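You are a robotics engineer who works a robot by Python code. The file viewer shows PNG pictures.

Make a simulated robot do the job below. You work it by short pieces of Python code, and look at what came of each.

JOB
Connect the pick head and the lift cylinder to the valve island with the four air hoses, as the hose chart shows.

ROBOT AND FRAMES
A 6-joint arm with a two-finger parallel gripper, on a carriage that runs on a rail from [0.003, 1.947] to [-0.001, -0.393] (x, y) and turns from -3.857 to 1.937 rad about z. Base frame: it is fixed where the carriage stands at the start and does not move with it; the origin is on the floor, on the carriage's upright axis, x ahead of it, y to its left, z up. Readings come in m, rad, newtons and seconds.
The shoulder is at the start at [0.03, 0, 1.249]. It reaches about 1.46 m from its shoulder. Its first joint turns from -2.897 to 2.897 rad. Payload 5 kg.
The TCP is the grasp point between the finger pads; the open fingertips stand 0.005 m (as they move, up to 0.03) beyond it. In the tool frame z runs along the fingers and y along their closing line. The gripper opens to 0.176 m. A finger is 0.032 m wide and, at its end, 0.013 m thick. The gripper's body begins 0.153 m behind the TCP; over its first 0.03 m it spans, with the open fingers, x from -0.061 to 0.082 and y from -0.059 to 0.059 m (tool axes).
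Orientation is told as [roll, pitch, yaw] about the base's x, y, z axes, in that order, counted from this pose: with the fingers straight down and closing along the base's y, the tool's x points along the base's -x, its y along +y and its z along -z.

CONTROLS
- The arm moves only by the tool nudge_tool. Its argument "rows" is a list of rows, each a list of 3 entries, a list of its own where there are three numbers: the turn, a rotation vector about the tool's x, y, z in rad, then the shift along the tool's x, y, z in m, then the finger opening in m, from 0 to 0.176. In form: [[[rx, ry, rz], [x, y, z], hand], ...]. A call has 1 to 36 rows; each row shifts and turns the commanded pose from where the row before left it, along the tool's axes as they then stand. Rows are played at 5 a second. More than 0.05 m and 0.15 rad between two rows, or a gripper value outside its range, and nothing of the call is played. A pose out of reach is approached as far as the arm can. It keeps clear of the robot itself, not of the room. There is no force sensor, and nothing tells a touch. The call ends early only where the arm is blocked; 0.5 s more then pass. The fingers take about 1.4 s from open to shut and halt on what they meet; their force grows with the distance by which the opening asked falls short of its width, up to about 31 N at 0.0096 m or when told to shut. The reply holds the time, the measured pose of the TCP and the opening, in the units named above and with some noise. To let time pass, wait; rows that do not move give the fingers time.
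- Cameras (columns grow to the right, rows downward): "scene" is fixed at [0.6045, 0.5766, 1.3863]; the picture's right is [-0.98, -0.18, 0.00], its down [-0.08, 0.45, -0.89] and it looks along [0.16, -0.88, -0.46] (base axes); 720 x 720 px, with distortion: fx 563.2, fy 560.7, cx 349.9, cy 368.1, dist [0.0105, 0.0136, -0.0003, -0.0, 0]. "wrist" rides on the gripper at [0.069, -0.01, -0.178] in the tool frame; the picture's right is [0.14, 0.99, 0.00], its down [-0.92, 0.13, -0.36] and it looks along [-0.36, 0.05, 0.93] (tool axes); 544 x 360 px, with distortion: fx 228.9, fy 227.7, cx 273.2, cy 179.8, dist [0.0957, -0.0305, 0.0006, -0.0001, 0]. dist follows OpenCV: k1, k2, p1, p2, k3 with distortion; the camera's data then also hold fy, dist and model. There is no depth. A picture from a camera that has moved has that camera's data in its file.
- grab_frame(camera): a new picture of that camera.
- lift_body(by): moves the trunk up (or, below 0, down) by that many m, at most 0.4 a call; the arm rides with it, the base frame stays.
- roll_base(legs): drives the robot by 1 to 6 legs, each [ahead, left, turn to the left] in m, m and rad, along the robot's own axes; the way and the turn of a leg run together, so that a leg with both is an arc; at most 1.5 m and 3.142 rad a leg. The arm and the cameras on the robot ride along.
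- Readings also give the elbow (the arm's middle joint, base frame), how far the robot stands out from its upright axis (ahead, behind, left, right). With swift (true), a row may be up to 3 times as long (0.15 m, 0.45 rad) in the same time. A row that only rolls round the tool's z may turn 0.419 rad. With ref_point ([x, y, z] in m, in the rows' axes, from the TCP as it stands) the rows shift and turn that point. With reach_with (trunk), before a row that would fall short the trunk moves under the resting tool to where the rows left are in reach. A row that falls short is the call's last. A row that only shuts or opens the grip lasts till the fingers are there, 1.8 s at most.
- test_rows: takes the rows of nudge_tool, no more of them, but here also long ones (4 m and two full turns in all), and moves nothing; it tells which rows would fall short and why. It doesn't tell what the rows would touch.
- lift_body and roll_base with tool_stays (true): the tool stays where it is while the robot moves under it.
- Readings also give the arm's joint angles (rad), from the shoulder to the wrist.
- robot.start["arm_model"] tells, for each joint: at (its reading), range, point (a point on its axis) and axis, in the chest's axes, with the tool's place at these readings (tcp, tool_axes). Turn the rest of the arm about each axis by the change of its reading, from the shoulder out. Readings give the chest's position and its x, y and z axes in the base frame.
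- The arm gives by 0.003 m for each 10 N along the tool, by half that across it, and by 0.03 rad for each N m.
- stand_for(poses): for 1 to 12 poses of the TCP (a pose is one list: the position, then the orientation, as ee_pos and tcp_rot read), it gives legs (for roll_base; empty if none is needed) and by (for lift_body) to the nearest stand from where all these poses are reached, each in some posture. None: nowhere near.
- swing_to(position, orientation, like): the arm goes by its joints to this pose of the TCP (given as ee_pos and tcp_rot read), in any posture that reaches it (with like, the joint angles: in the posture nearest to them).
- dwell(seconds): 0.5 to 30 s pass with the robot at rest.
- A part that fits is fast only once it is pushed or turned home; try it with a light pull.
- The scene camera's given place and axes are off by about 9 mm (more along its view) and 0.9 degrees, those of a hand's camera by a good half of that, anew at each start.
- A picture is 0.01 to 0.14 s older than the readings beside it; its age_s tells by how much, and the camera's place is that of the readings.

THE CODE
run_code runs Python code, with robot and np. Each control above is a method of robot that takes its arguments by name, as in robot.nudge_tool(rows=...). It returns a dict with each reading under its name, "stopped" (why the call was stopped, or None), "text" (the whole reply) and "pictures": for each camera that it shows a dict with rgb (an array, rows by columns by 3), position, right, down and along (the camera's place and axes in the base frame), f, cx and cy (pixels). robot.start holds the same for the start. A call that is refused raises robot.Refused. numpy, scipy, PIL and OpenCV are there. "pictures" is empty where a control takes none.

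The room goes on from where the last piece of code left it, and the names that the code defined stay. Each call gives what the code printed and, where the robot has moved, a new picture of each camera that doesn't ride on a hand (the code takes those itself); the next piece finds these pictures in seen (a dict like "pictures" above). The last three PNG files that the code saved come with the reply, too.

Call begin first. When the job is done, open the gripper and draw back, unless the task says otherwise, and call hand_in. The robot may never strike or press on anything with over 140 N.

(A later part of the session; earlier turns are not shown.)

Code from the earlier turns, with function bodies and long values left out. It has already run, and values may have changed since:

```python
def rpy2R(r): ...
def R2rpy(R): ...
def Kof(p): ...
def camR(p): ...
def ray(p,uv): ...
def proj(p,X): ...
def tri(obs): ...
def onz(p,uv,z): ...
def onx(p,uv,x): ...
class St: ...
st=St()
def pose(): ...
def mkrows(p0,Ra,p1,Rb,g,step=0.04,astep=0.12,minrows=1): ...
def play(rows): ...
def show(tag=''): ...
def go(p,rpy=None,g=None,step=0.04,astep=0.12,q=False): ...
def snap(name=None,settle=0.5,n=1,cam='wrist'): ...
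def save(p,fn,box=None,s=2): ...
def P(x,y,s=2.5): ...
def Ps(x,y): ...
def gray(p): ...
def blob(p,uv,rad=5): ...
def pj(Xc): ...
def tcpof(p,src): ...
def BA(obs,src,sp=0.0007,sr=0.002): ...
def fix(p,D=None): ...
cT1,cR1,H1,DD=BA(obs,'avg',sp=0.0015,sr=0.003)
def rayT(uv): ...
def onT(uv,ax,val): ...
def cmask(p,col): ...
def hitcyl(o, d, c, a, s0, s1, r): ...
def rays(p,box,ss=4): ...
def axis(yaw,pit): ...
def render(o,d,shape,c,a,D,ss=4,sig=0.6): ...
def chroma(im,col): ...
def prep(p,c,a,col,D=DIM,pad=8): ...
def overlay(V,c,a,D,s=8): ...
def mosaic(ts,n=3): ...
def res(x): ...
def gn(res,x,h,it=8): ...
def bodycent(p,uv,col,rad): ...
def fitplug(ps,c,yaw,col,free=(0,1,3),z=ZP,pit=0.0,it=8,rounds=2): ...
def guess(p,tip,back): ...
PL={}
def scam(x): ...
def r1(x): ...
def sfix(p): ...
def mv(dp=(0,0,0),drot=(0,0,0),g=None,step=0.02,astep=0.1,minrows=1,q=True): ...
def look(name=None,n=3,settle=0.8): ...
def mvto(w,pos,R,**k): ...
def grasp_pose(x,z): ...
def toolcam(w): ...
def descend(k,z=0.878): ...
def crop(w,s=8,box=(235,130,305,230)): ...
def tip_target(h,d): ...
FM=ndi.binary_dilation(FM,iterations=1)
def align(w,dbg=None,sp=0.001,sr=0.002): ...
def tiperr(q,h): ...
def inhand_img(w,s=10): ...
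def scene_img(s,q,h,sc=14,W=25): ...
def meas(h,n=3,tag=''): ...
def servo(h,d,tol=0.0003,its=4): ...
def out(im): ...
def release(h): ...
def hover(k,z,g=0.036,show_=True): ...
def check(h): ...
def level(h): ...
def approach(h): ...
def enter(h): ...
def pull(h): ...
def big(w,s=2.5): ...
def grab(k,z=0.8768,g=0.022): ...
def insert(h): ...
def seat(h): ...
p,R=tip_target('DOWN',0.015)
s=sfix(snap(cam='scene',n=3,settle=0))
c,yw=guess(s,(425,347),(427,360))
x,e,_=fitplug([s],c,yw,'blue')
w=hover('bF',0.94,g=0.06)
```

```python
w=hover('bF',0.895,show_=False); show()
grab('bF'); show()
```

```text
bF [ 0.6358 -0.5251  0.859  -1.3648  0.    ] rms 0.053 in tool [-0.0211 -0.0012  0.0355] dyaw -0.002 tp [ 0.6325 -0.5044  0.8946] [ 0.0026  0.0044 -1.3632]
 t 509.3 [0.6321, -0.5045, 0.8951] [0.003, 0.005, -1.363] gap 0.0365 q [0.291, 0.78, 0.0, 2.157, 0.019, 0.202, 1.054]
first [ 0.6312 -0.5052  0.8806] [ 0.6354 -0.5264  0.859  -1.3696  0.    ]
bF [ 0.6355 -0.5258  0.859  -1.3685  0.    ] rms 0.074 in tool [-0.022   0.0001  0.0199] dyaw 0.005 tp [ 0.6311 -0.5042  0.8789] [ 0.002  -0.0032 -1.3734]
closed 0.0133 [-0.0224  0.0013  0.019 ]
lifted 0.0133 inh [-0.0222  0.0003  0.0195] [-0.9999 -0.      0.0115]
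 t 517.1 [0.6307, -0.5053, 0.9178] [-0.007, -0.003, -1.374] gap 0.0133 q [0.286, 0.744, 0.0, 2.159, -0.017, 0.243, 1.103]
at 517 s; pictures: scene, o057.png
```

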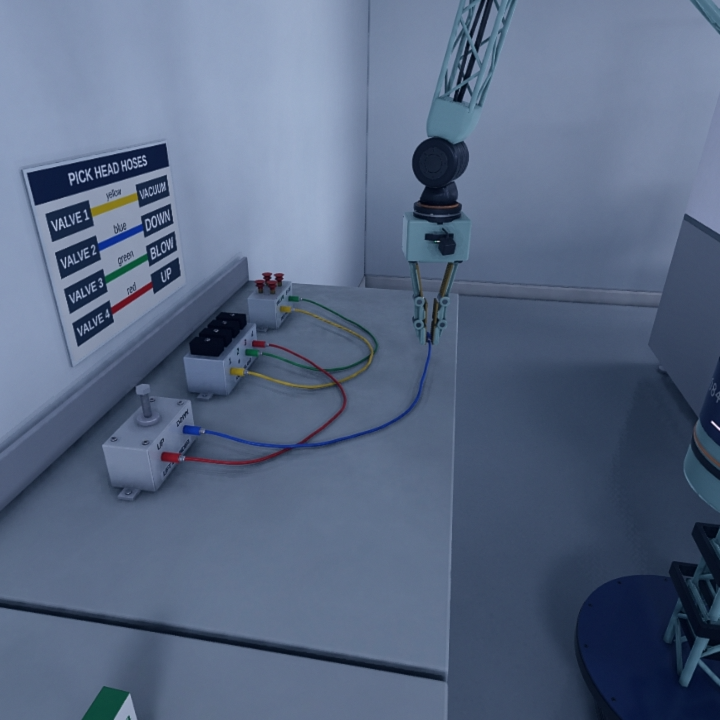

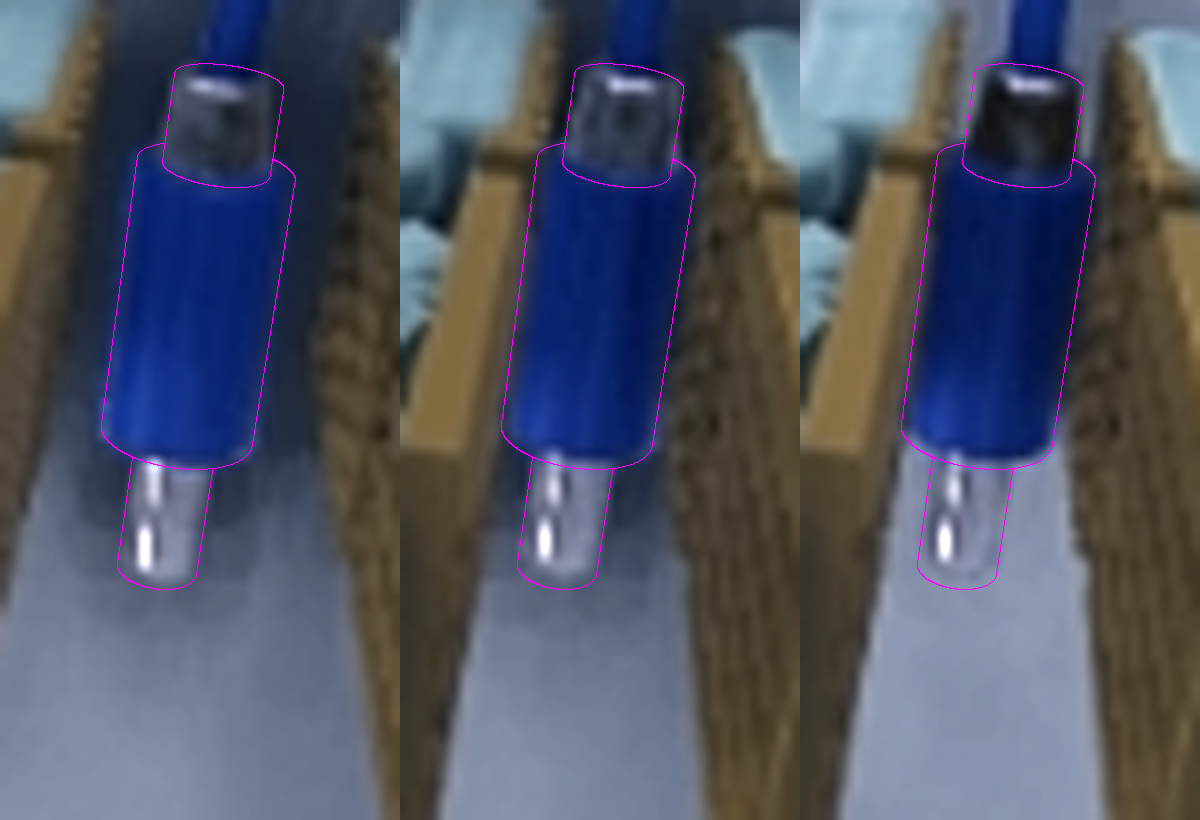

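```python
st.inh=np.array([-0.0215,0.0003,0.019]); st.ax=np.array([-1.,0,0])
go([0.70,-0.47,0.935],[0,0,-0.95],step=0.012,astep=0.1,q=True); show()
go([0.80,-0.41,0.94],[0,0,-0.4],step=0.012,astep=0.1,q=True); show()
go([0.88,-0.355,0.94],[0,0,-0.05],step=0.012,astep=0.1,q=True); show()
p,R=tip_target('2',0.02); go(p+[0,0,0.025],R,step=0.012,astep=0.1,q=True); w=look(); show(); big(w,2); out(inhand_img(w))
```

```text
t 519.1 [0.6999, -0.4695, 0.9345] [0.009, -0.006, -0.951] gap 0.0133 q [0.213, 0.75, 0.0, 2.035, 0.009, 0.347, 0.733]
 t 521.4 [0.7999, -0.4096, 0.94] [-0.007, 0.003, -0.399] gap 0.0133 q [0.105, 0.82, 0.0, 1.806, -0.012, 0.522, 0.305]
 t 523.7 [0.8798, -0.3563, 0.9389] [-0.003, -0.003, -0.054] gap 0.0133 q [0.033, 0.888, 0.0, 1.614, -0.002, 0.635, 0.021]
 t 526.0 [0.9316, -0.344, 0.9365] [0.005, -0.003, 0.007] gap 0.0133 q [0.021, 0.949, 0.0, 1.463, 0.009, 0.726, -0.033]
at 526 s; pictures: scene, o058.png, o059.png
```

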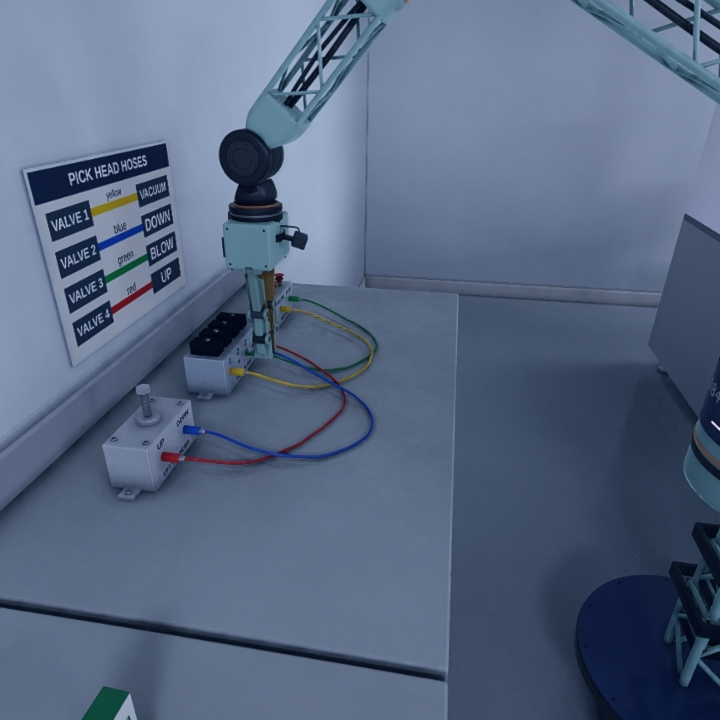

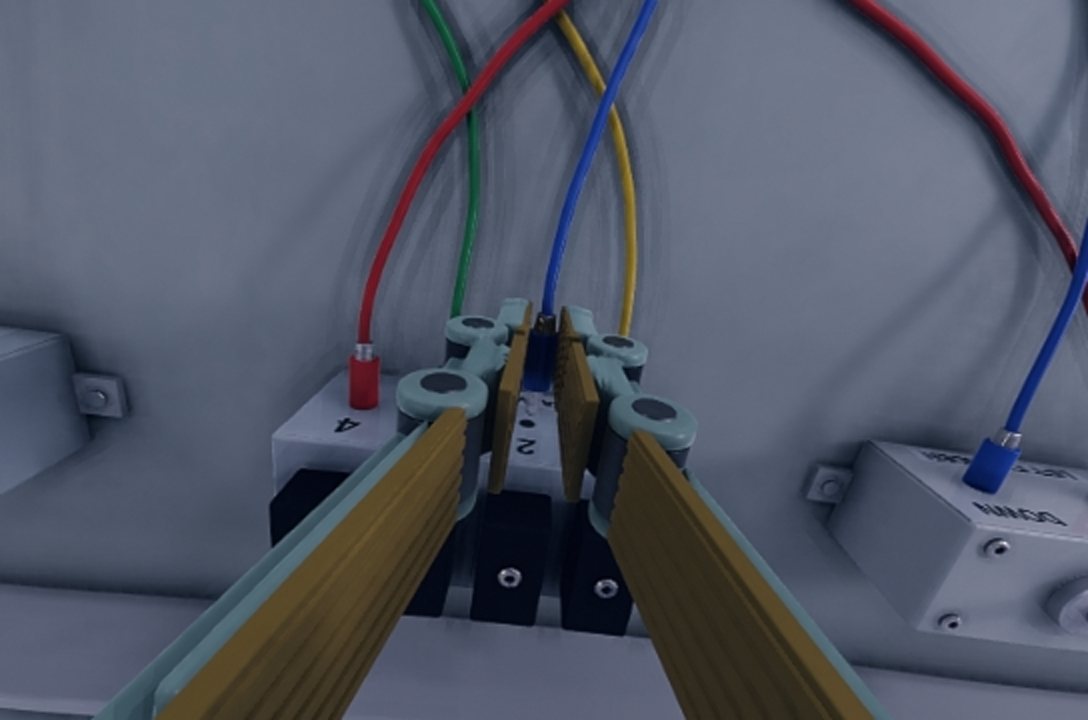

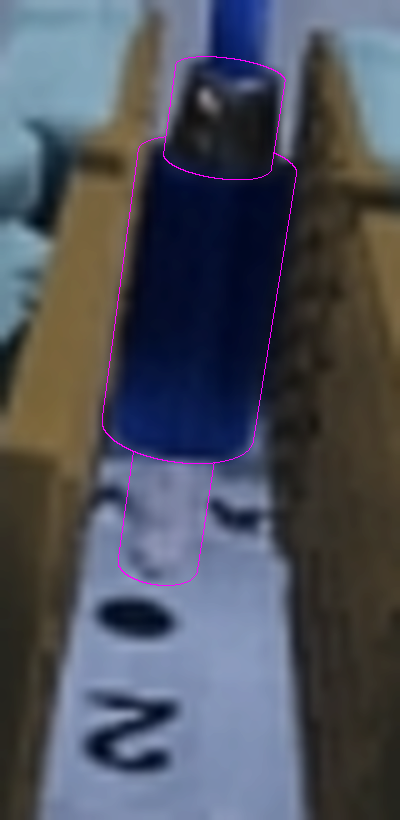

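```python
p,R=tip_target('2',0.015); mvto(w,p,R,step=0.005)
check('2')
```

```text
tip err mm [-14.56   0.73   0.35] axis [-0.0016 -0.0065] | dx mm [-0.5 -0.6  0.3] sd [0.07 0.08 0.13] rms 5.9 [860, 565, 579, 67] gap 0.0133 read [0.9386, -0.3419, 0.9123]
at 528 s; pictures: scene, o060.png, o061.png
```

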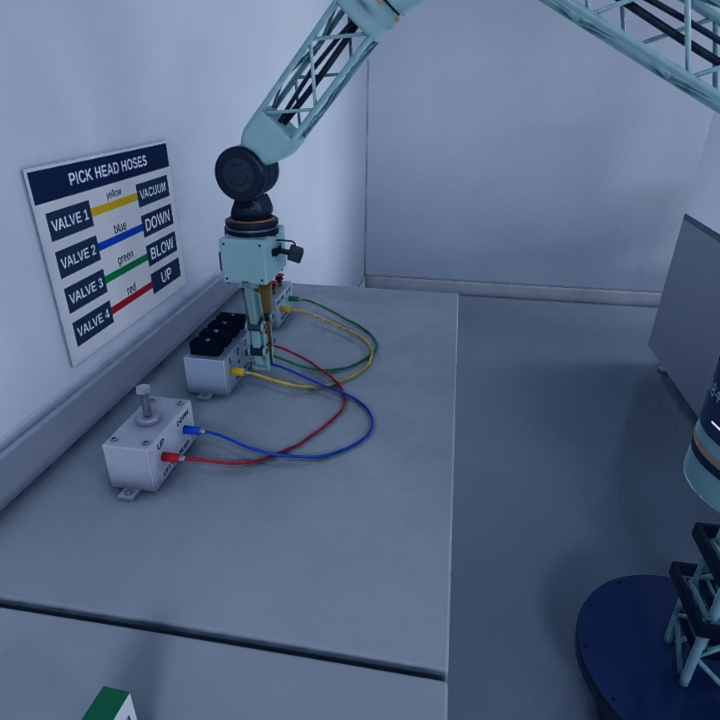

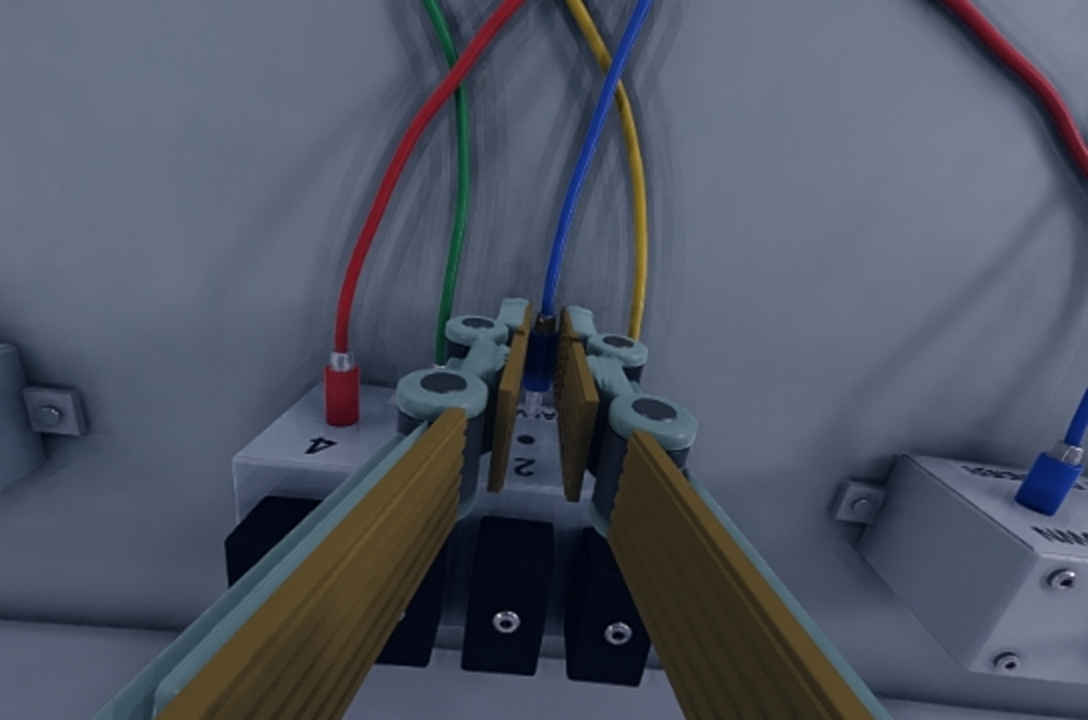

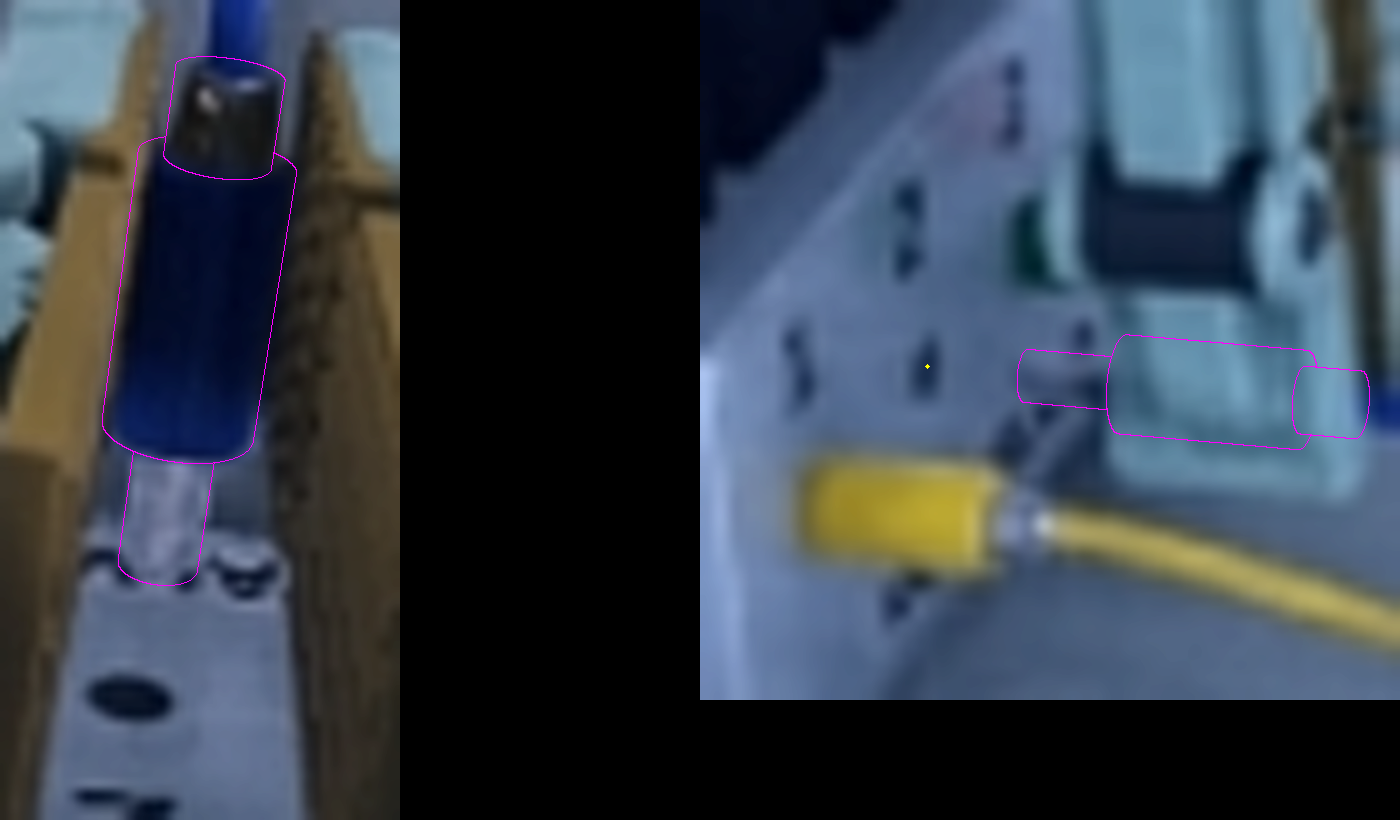

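```python
insert('2')
```

```text
tip err mm [-6.08 -0.2  -0.61] axis [-0.0018  0.0007] | dx mm [ 0.3 -0.2 -0.1] sd [0.08 0.1  0.15] rms 5.5 [923, 394, 471] gap 0.0133 read [0.9455, -0.3435, 0.9094]
 tip err mm [-2.91 -0.69  0.29] axis [-0.0016  0.0009] | dx mm [ 0.9 -0.4 -0.3] sd [0.08 0.11 0.15] rms 5.8 [903, 309, 434] gap 0.0133 read [0.9474, -0.3437, 0.911]
 tip err mm [-2.22  0.57  0.25] axis [-0.0021  0.0008] | dx mm [-0.2 -0.2 -0.1] sd [0.09 0.12 0.16] rms 5.2 [923, 294, 443] gap 0.0133 read [0.9499, -0.3427, 0.9116]
 tip err mm [-0.97 -0.18  0.05] axis [-0.0015 -0.0005] | dx mm [-0.6 -0.4  0. ] sd [0.09 0.12 0.17] rms 5.1 [908, 268, 424] gap 0.0133 read [0.9523, -0.3432, 0.9115]
cmd 1 tip err mm [ 0.46  0.1  -0.05] axis [-0.0024 -0.0009] | dx mm [-0.2 -0.1 -0.3] sd [0.09 0.13 0.17] rms 5.6 [905, 215, 412] gap 0.0133 read [0.9524, -0.3436, 0.9109]
cmd 4 tip err mm [ 3.23 -0.01  0.13] axis [-0.0053 -0.0013] | dx mm [-0.6 -0.5  1.2] sd [0.11 0.16 0.2 ] rms 5.1 [873, 115, 374] gap 0.0133 read [0.9555, -0.3432, 0.9106]
cmd 7.0 tip err mm [4.83 0.11 0.12] axis [-0.0055 -0.0017] | dx mm [-0.5 -0.8  0.9] sd [0.11 0.16 0.2 ] rms 4.6 [866, 115, 358] gap 0.0133 read [0.9584, -0.3422, 0.9109]
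cmd 10.0 tip err mm [ 7.32 -0.01  0.31] axis [-0.0055 -0.0048] | dx mm [-0.3  0.3  0.5] sd [0.13 0.2  0.25] rms 5.4 [836, 333] gap 0.0133 read [0.96, -0.344, 0.9112]
cmd 13.0 tip err mm [9.16 0.05 0.17] axis [-0.0035 -0.0068] | dx mm [-0.5 -0.4  0.6] sd [0.13 0.19 0.25] rms 4.4 [844, 319] gap 0.0133 read [0.9614, -0.3427, 0.911]
cmd 15.0 tip err mm [10.39 -0.15  0.02] axis [-0.0028 -0.0072] | dx mm [ 0.  -0.6  0.9] sd [0.13 0.19 0.25] rms 5.0 [836, 304] gap 0.0133 read [0.9619, -0.3427, 0.9103]
cmd 17.0 tip err mm [13.72 -0.08  0.16] axis [-0.005  -0.0057] | dx mm [-0.2 -0.1  0.3] sd [0.13 0.2  0.28] rms 4.9 [811, 273] gap 0.0133 read [0.9658, -0.3429, 0.9113]
cmd 18.5 tip err mm [14.22 -0.06  0.2 ] axis [-0.0045 -0.0058] | dx mm [-0.1 -0.   0.4] sd [0.13 0.2  0.28] rms 5.0 [812, 269] gap 0.0133 read [0.9663, -0.3429, 0.9113]
cmd 19.5 tip err mm [14.23 -0.07  0.18] axis [-0.0046 -0.0059] | dx mm [-0.2 -0.   0.3] sd [0.13 0.2  0.27] rms 5.2 [814, 266] gap 0.0133 read [0.9663, -0.3429, 0.9113]
cmd 14.0 tip err mm [14.08  0.02  0.56] axis [-0.0053  0.0007] | dx mm [-0.5  0.2  0.7] sd [0.13 0.2  0.27] rms 4.9 [827, 277] gap 0.0133 read [0.9661, -0.3429, 0.911]
cmd 11.5 tip err mm [14.11  0.    0.46] axis [-0.0052  0.0078] | dx mm [-0.6  0.2 -0.1] sd [0.14 0.2  0.28] rms 4.8 [837, 284] gap 0.0133 read [0.966, -0.3429, 0.9109]
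cmd 14.0 tip err mm [14.09 -0.08  0.39] axis [-0.0034  0.0018] | dx mm [-1.1 -0.2  0.8] sd [0.14 0.2  0.29] rms 5.0 [826, 278] gap 0.0133 read [0.9661, -0.343, 0.911]
at 550 s; pictures: scene, o062.png, o063.png
```

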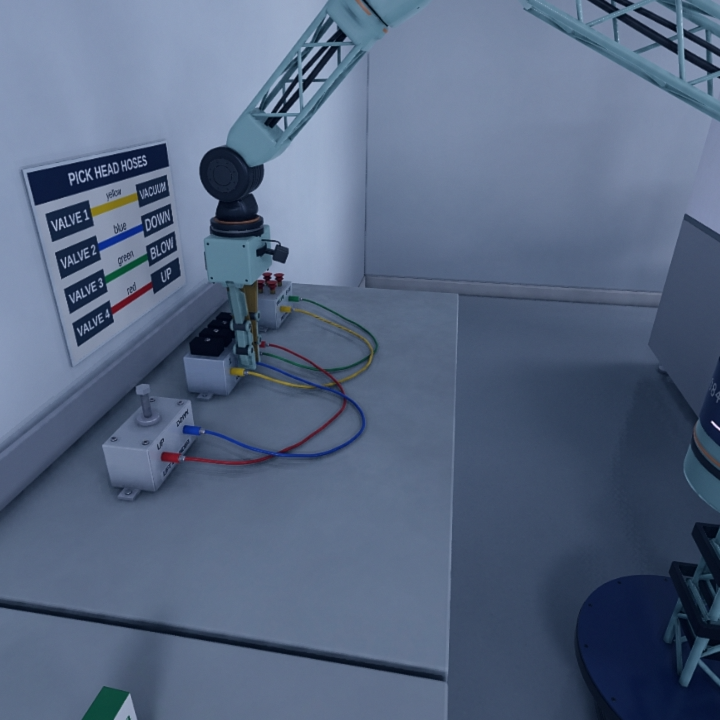

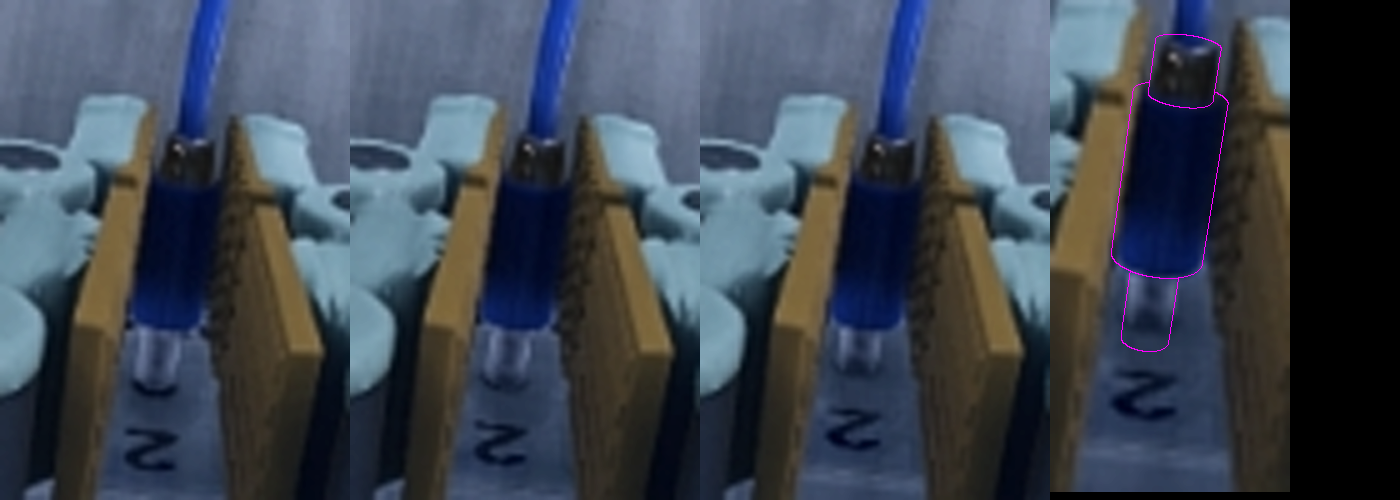

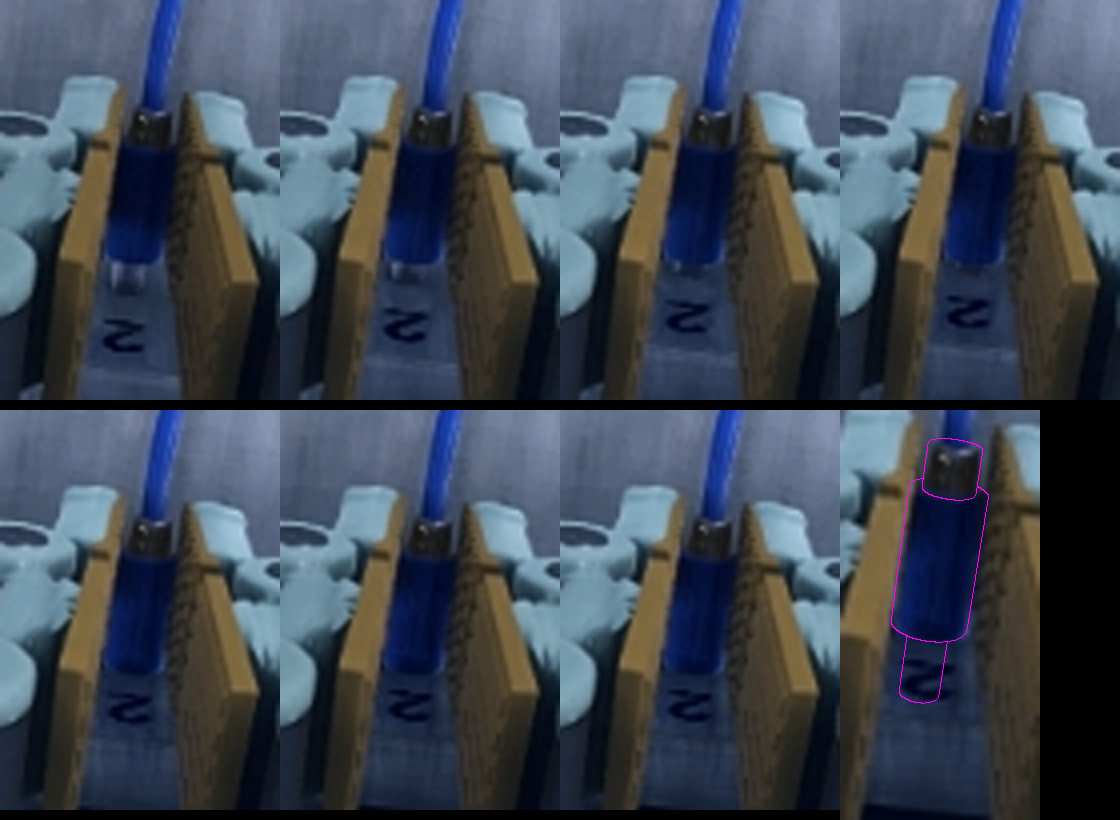

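```python
release('2')
go([0.92,-0.35,1.02],[0,0,0],q=True); mv(g=0.176)
COL={'1':'yellow','2':'blue','3':'green','4':'red','VAC':'yellow','BLOW':'green','UP':'red','DOWN':'blue'}
ims=[]
for y,hs in [(-0.664,['VAC','BLOW']),(-0.364,['1','2','3','4']),(-0.064,['UP','DOWN'])]:
    go([0.95,y,1.02],[0,0,0],q=True); w=look(n=4)
    for h in hs:
        x,e,Vs=fitplug([w],H1[h],0.0,COL[h],free=(0,1),z=H1[h][2],rounds=1); print(h,COL[h],'body front minus face, mm',np.round((x[:2]-H1[h][:2])*1000,1),'rms %.3f'%e)
    ims.append(crop(w,4,(170,120,380,260)))
out(mosaic(ims,2))
go([0.72,-0.36,1.12],[0,0,0],q=True); w=look(settle=3); show(); big(w)
```

```text
VAC yellow body front minus face, mm [-0.7  0.5] rms 0.057
BLOW green body front minus face, mm [-0.6  0.6] rms 0.053
1 yellow body front minus face, mm [-1.   0.1] rms 0.056
2 blue body front minus face, mm [-0.7  0.1] rms 0.048
3 green body front minus face, mm [-1.2 -0.1] rms 0.048
4 red body front minus face, mm [-1.4 -0.2] rms 0.064
UP red body front minus face, mm [-0.4  0.8] rms 0.073
DOWN blue body front minus face, mm [-0.2  0.6] rms 0.056
 t 570.6 [0.7183, -0.3595, 1.1195] [-0.002, 0.004, 0.008] gap 0.1755 q [0.047, 0.52, 0.0, 1.944, -0.002, 0.681, -0.052]
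at 571 s; pictures: scene, o064.png, o065.png
```

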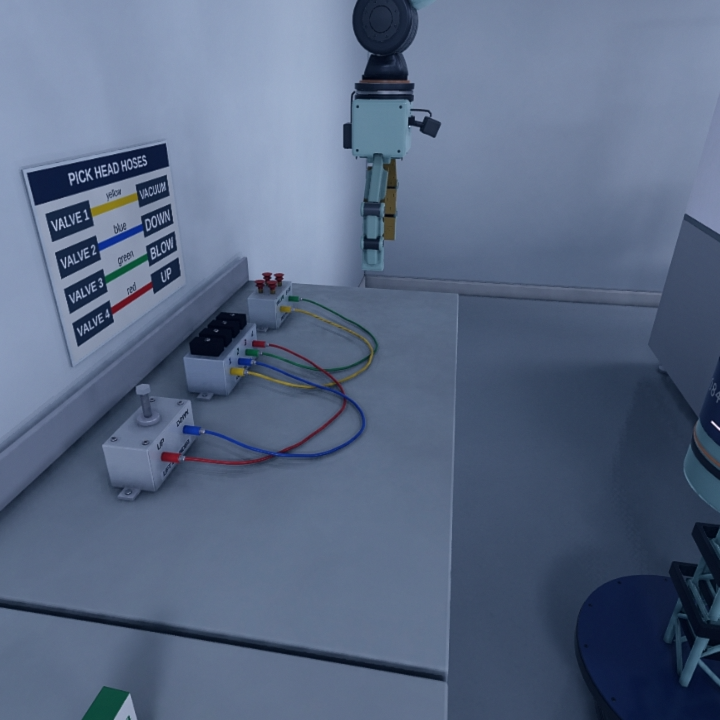

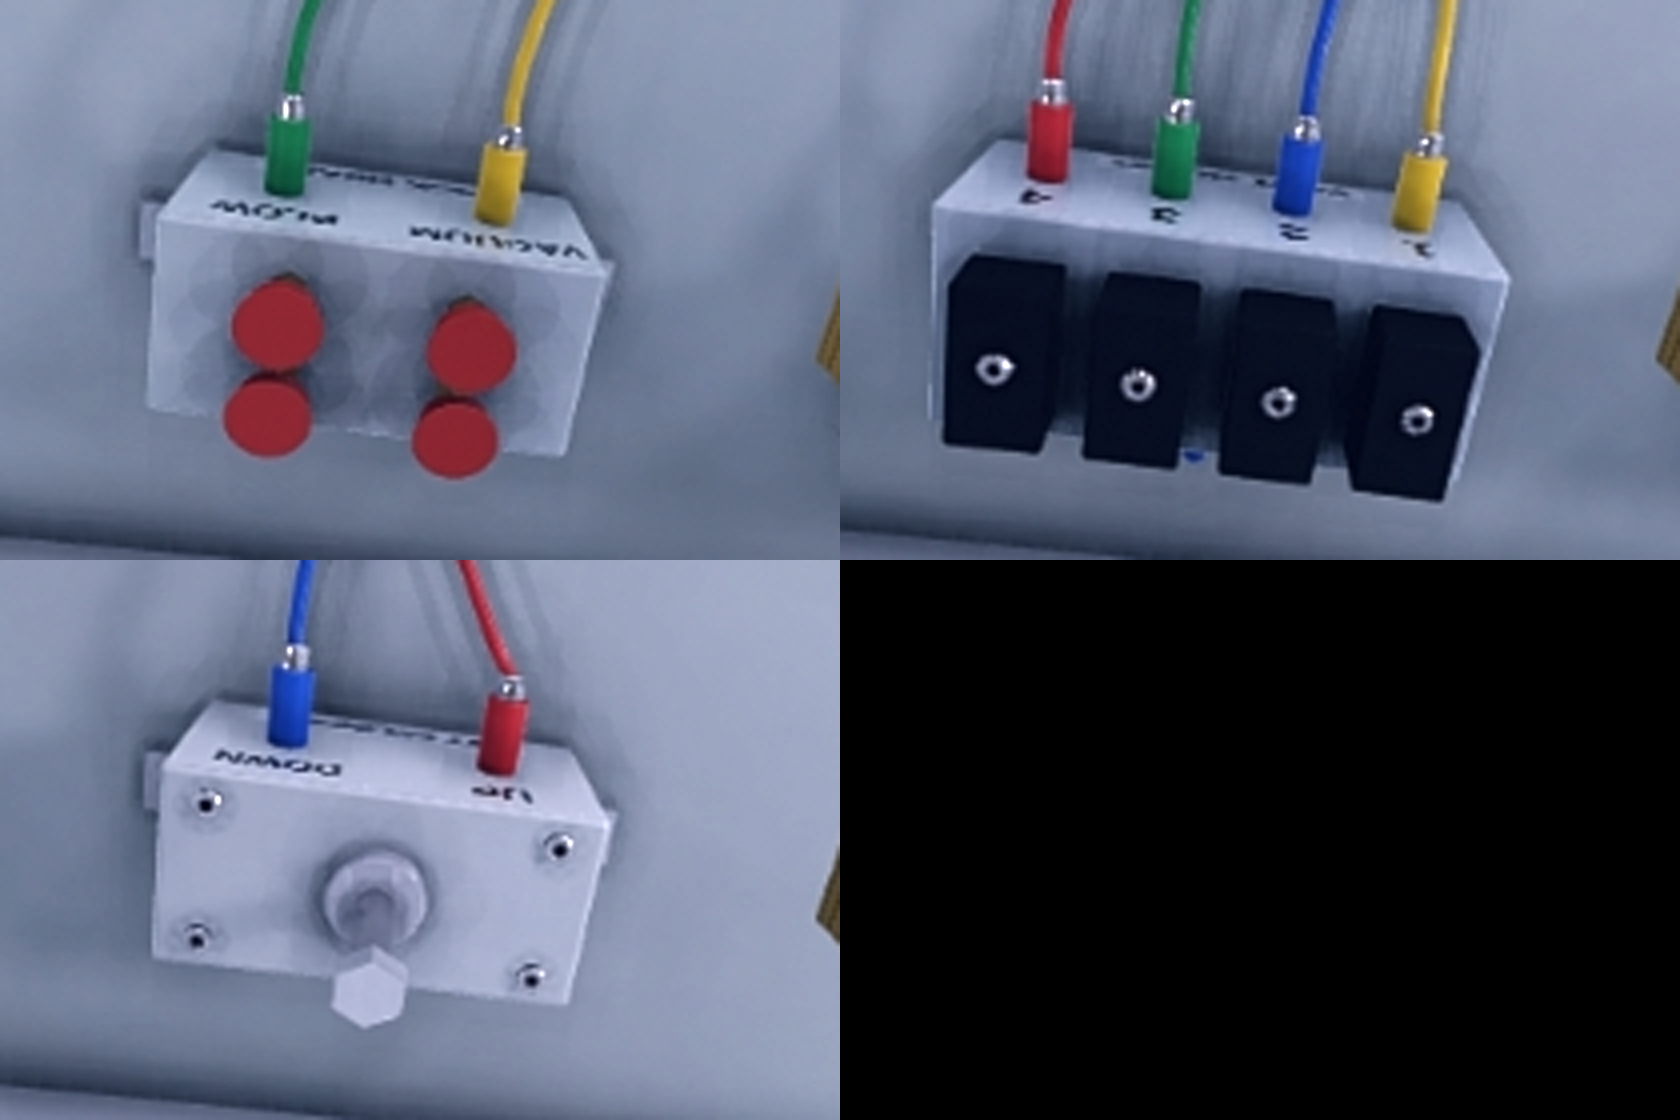

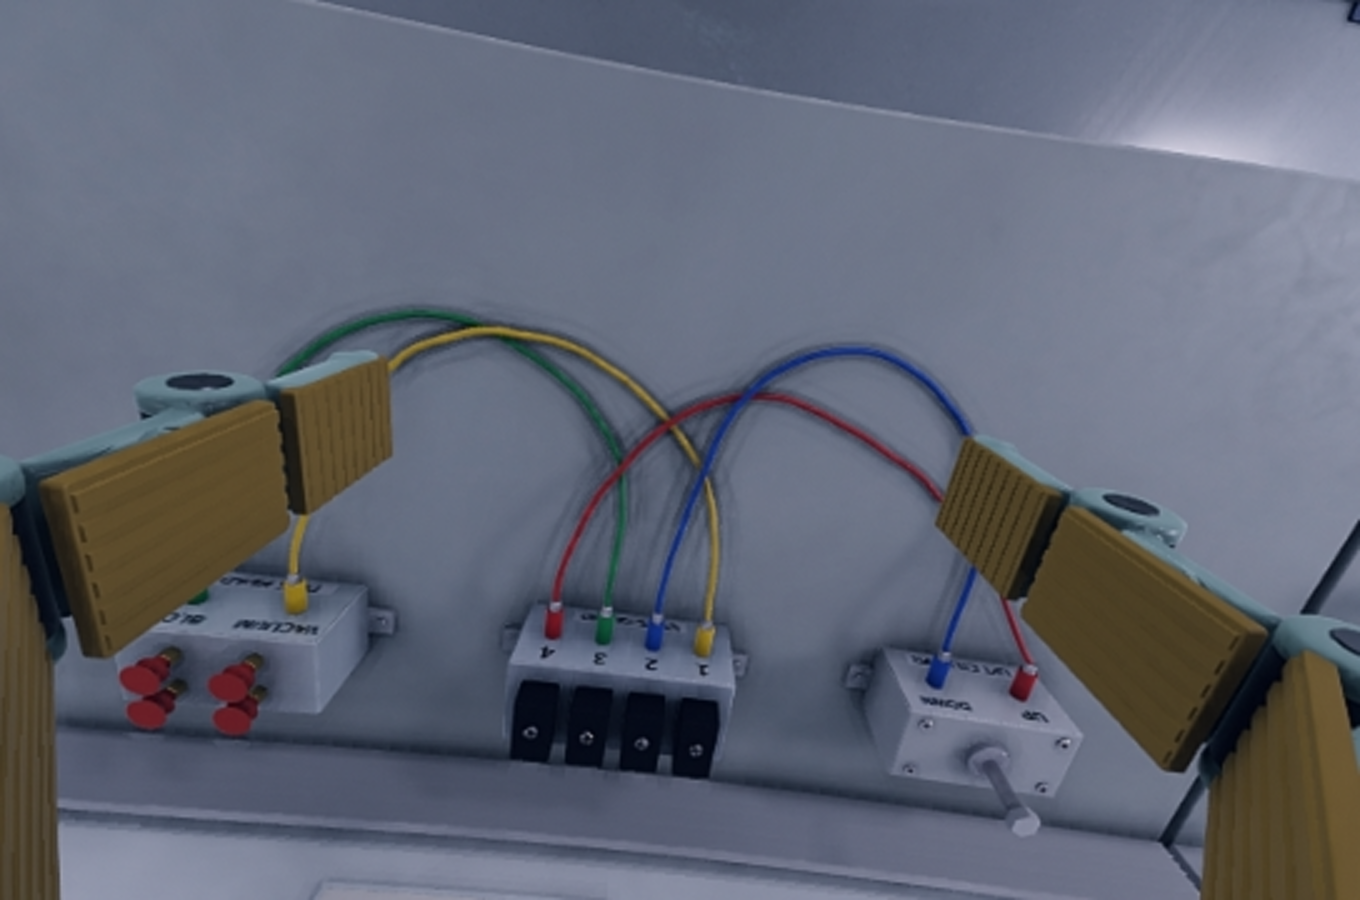

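```python
FM0=FM.copy(); FM=np.zeros_like(FM0); FM[:,:165]=True; FM[:,368:]=True
for pp in ([0.90,-0.364,0.99],[0.92,-0.37,0.98],[0.89,-0.36,0.97]):
    go(pp,[0,0,0],q=True); q=align(look(n=4)); print(np.round(q['dx'][:3]*1000,1),end=' | ')
    for h in ['1','2','3','4']:
        x,e,Vs=fitplug([q],H1[h],0.0,COL[h],free=(0,1),z=H1[h][2],rounds=1); print(h,np.round((x[:2]-H1[h][:2])*1000,1),end='  ')
    print()
FM=FM0
go([0.8,-0.36,1.1],[0,0,0],q=True); go([0.52,-0.4,1.17],[0,0,0],q=True); st.r=robot.dwell(seconds=3); show()
s=snap(cam='scene',n=4,settle=0); out(crop(s,4,(90,250,400,510)))
```

```text
[ 0.3 -1.5 -0.7] | 1 [-0.3  0.3]  2 [0.  0.3]  3 [-0.3  0.2]  4 [-0.8  0.2]  
[-0.7  0.5  0.7] | 1 [-0.3  0.2]  2 [-0.2  0.3]  3 [-0.3  0.2]  4 [-0.7  0.3]  
[-0.1  0.5  0.2] | 1 [-0.3  0.2]  2 [-0.2  0.3]  3 [-0.4  0.2]  4 [-0.6  0.2]  
 t 582.2 [0.5211, -0.4007, 1.174] [0.001, 0.01, -0.001] gap 0.1755 q [0.15, 0.237, 0.0, 2.306, -0.003, 0.607, -0.145]
at 582 s; pictures: scene, o066.png
```

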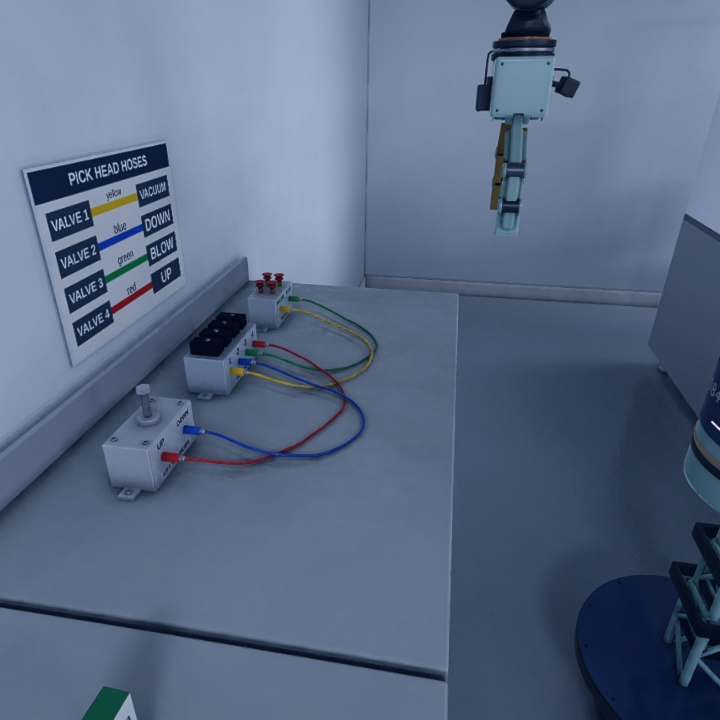

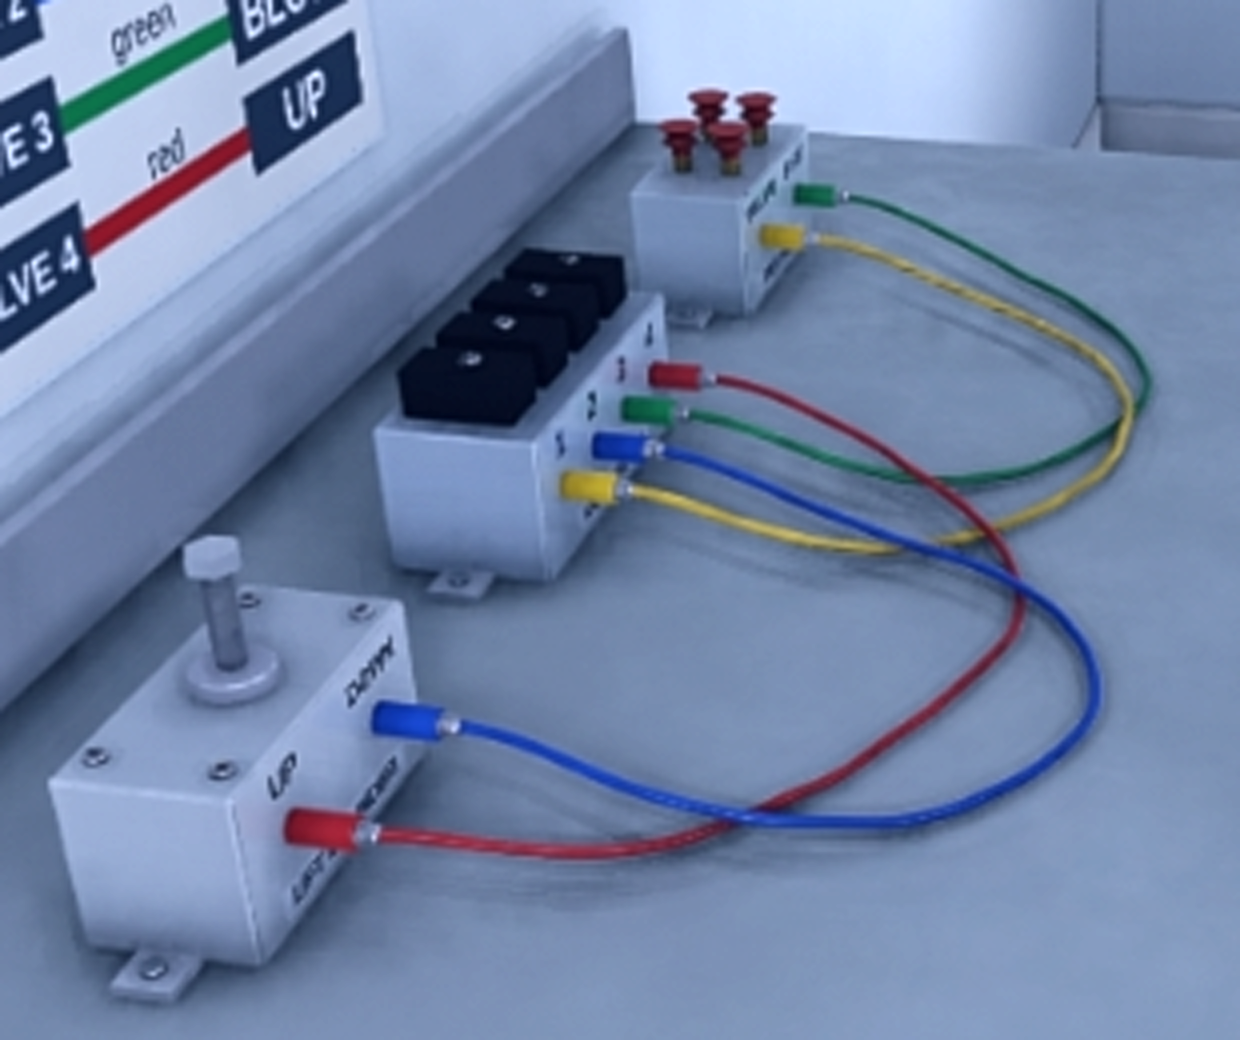

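Request:
hand_in()

```text
Handed in.
```

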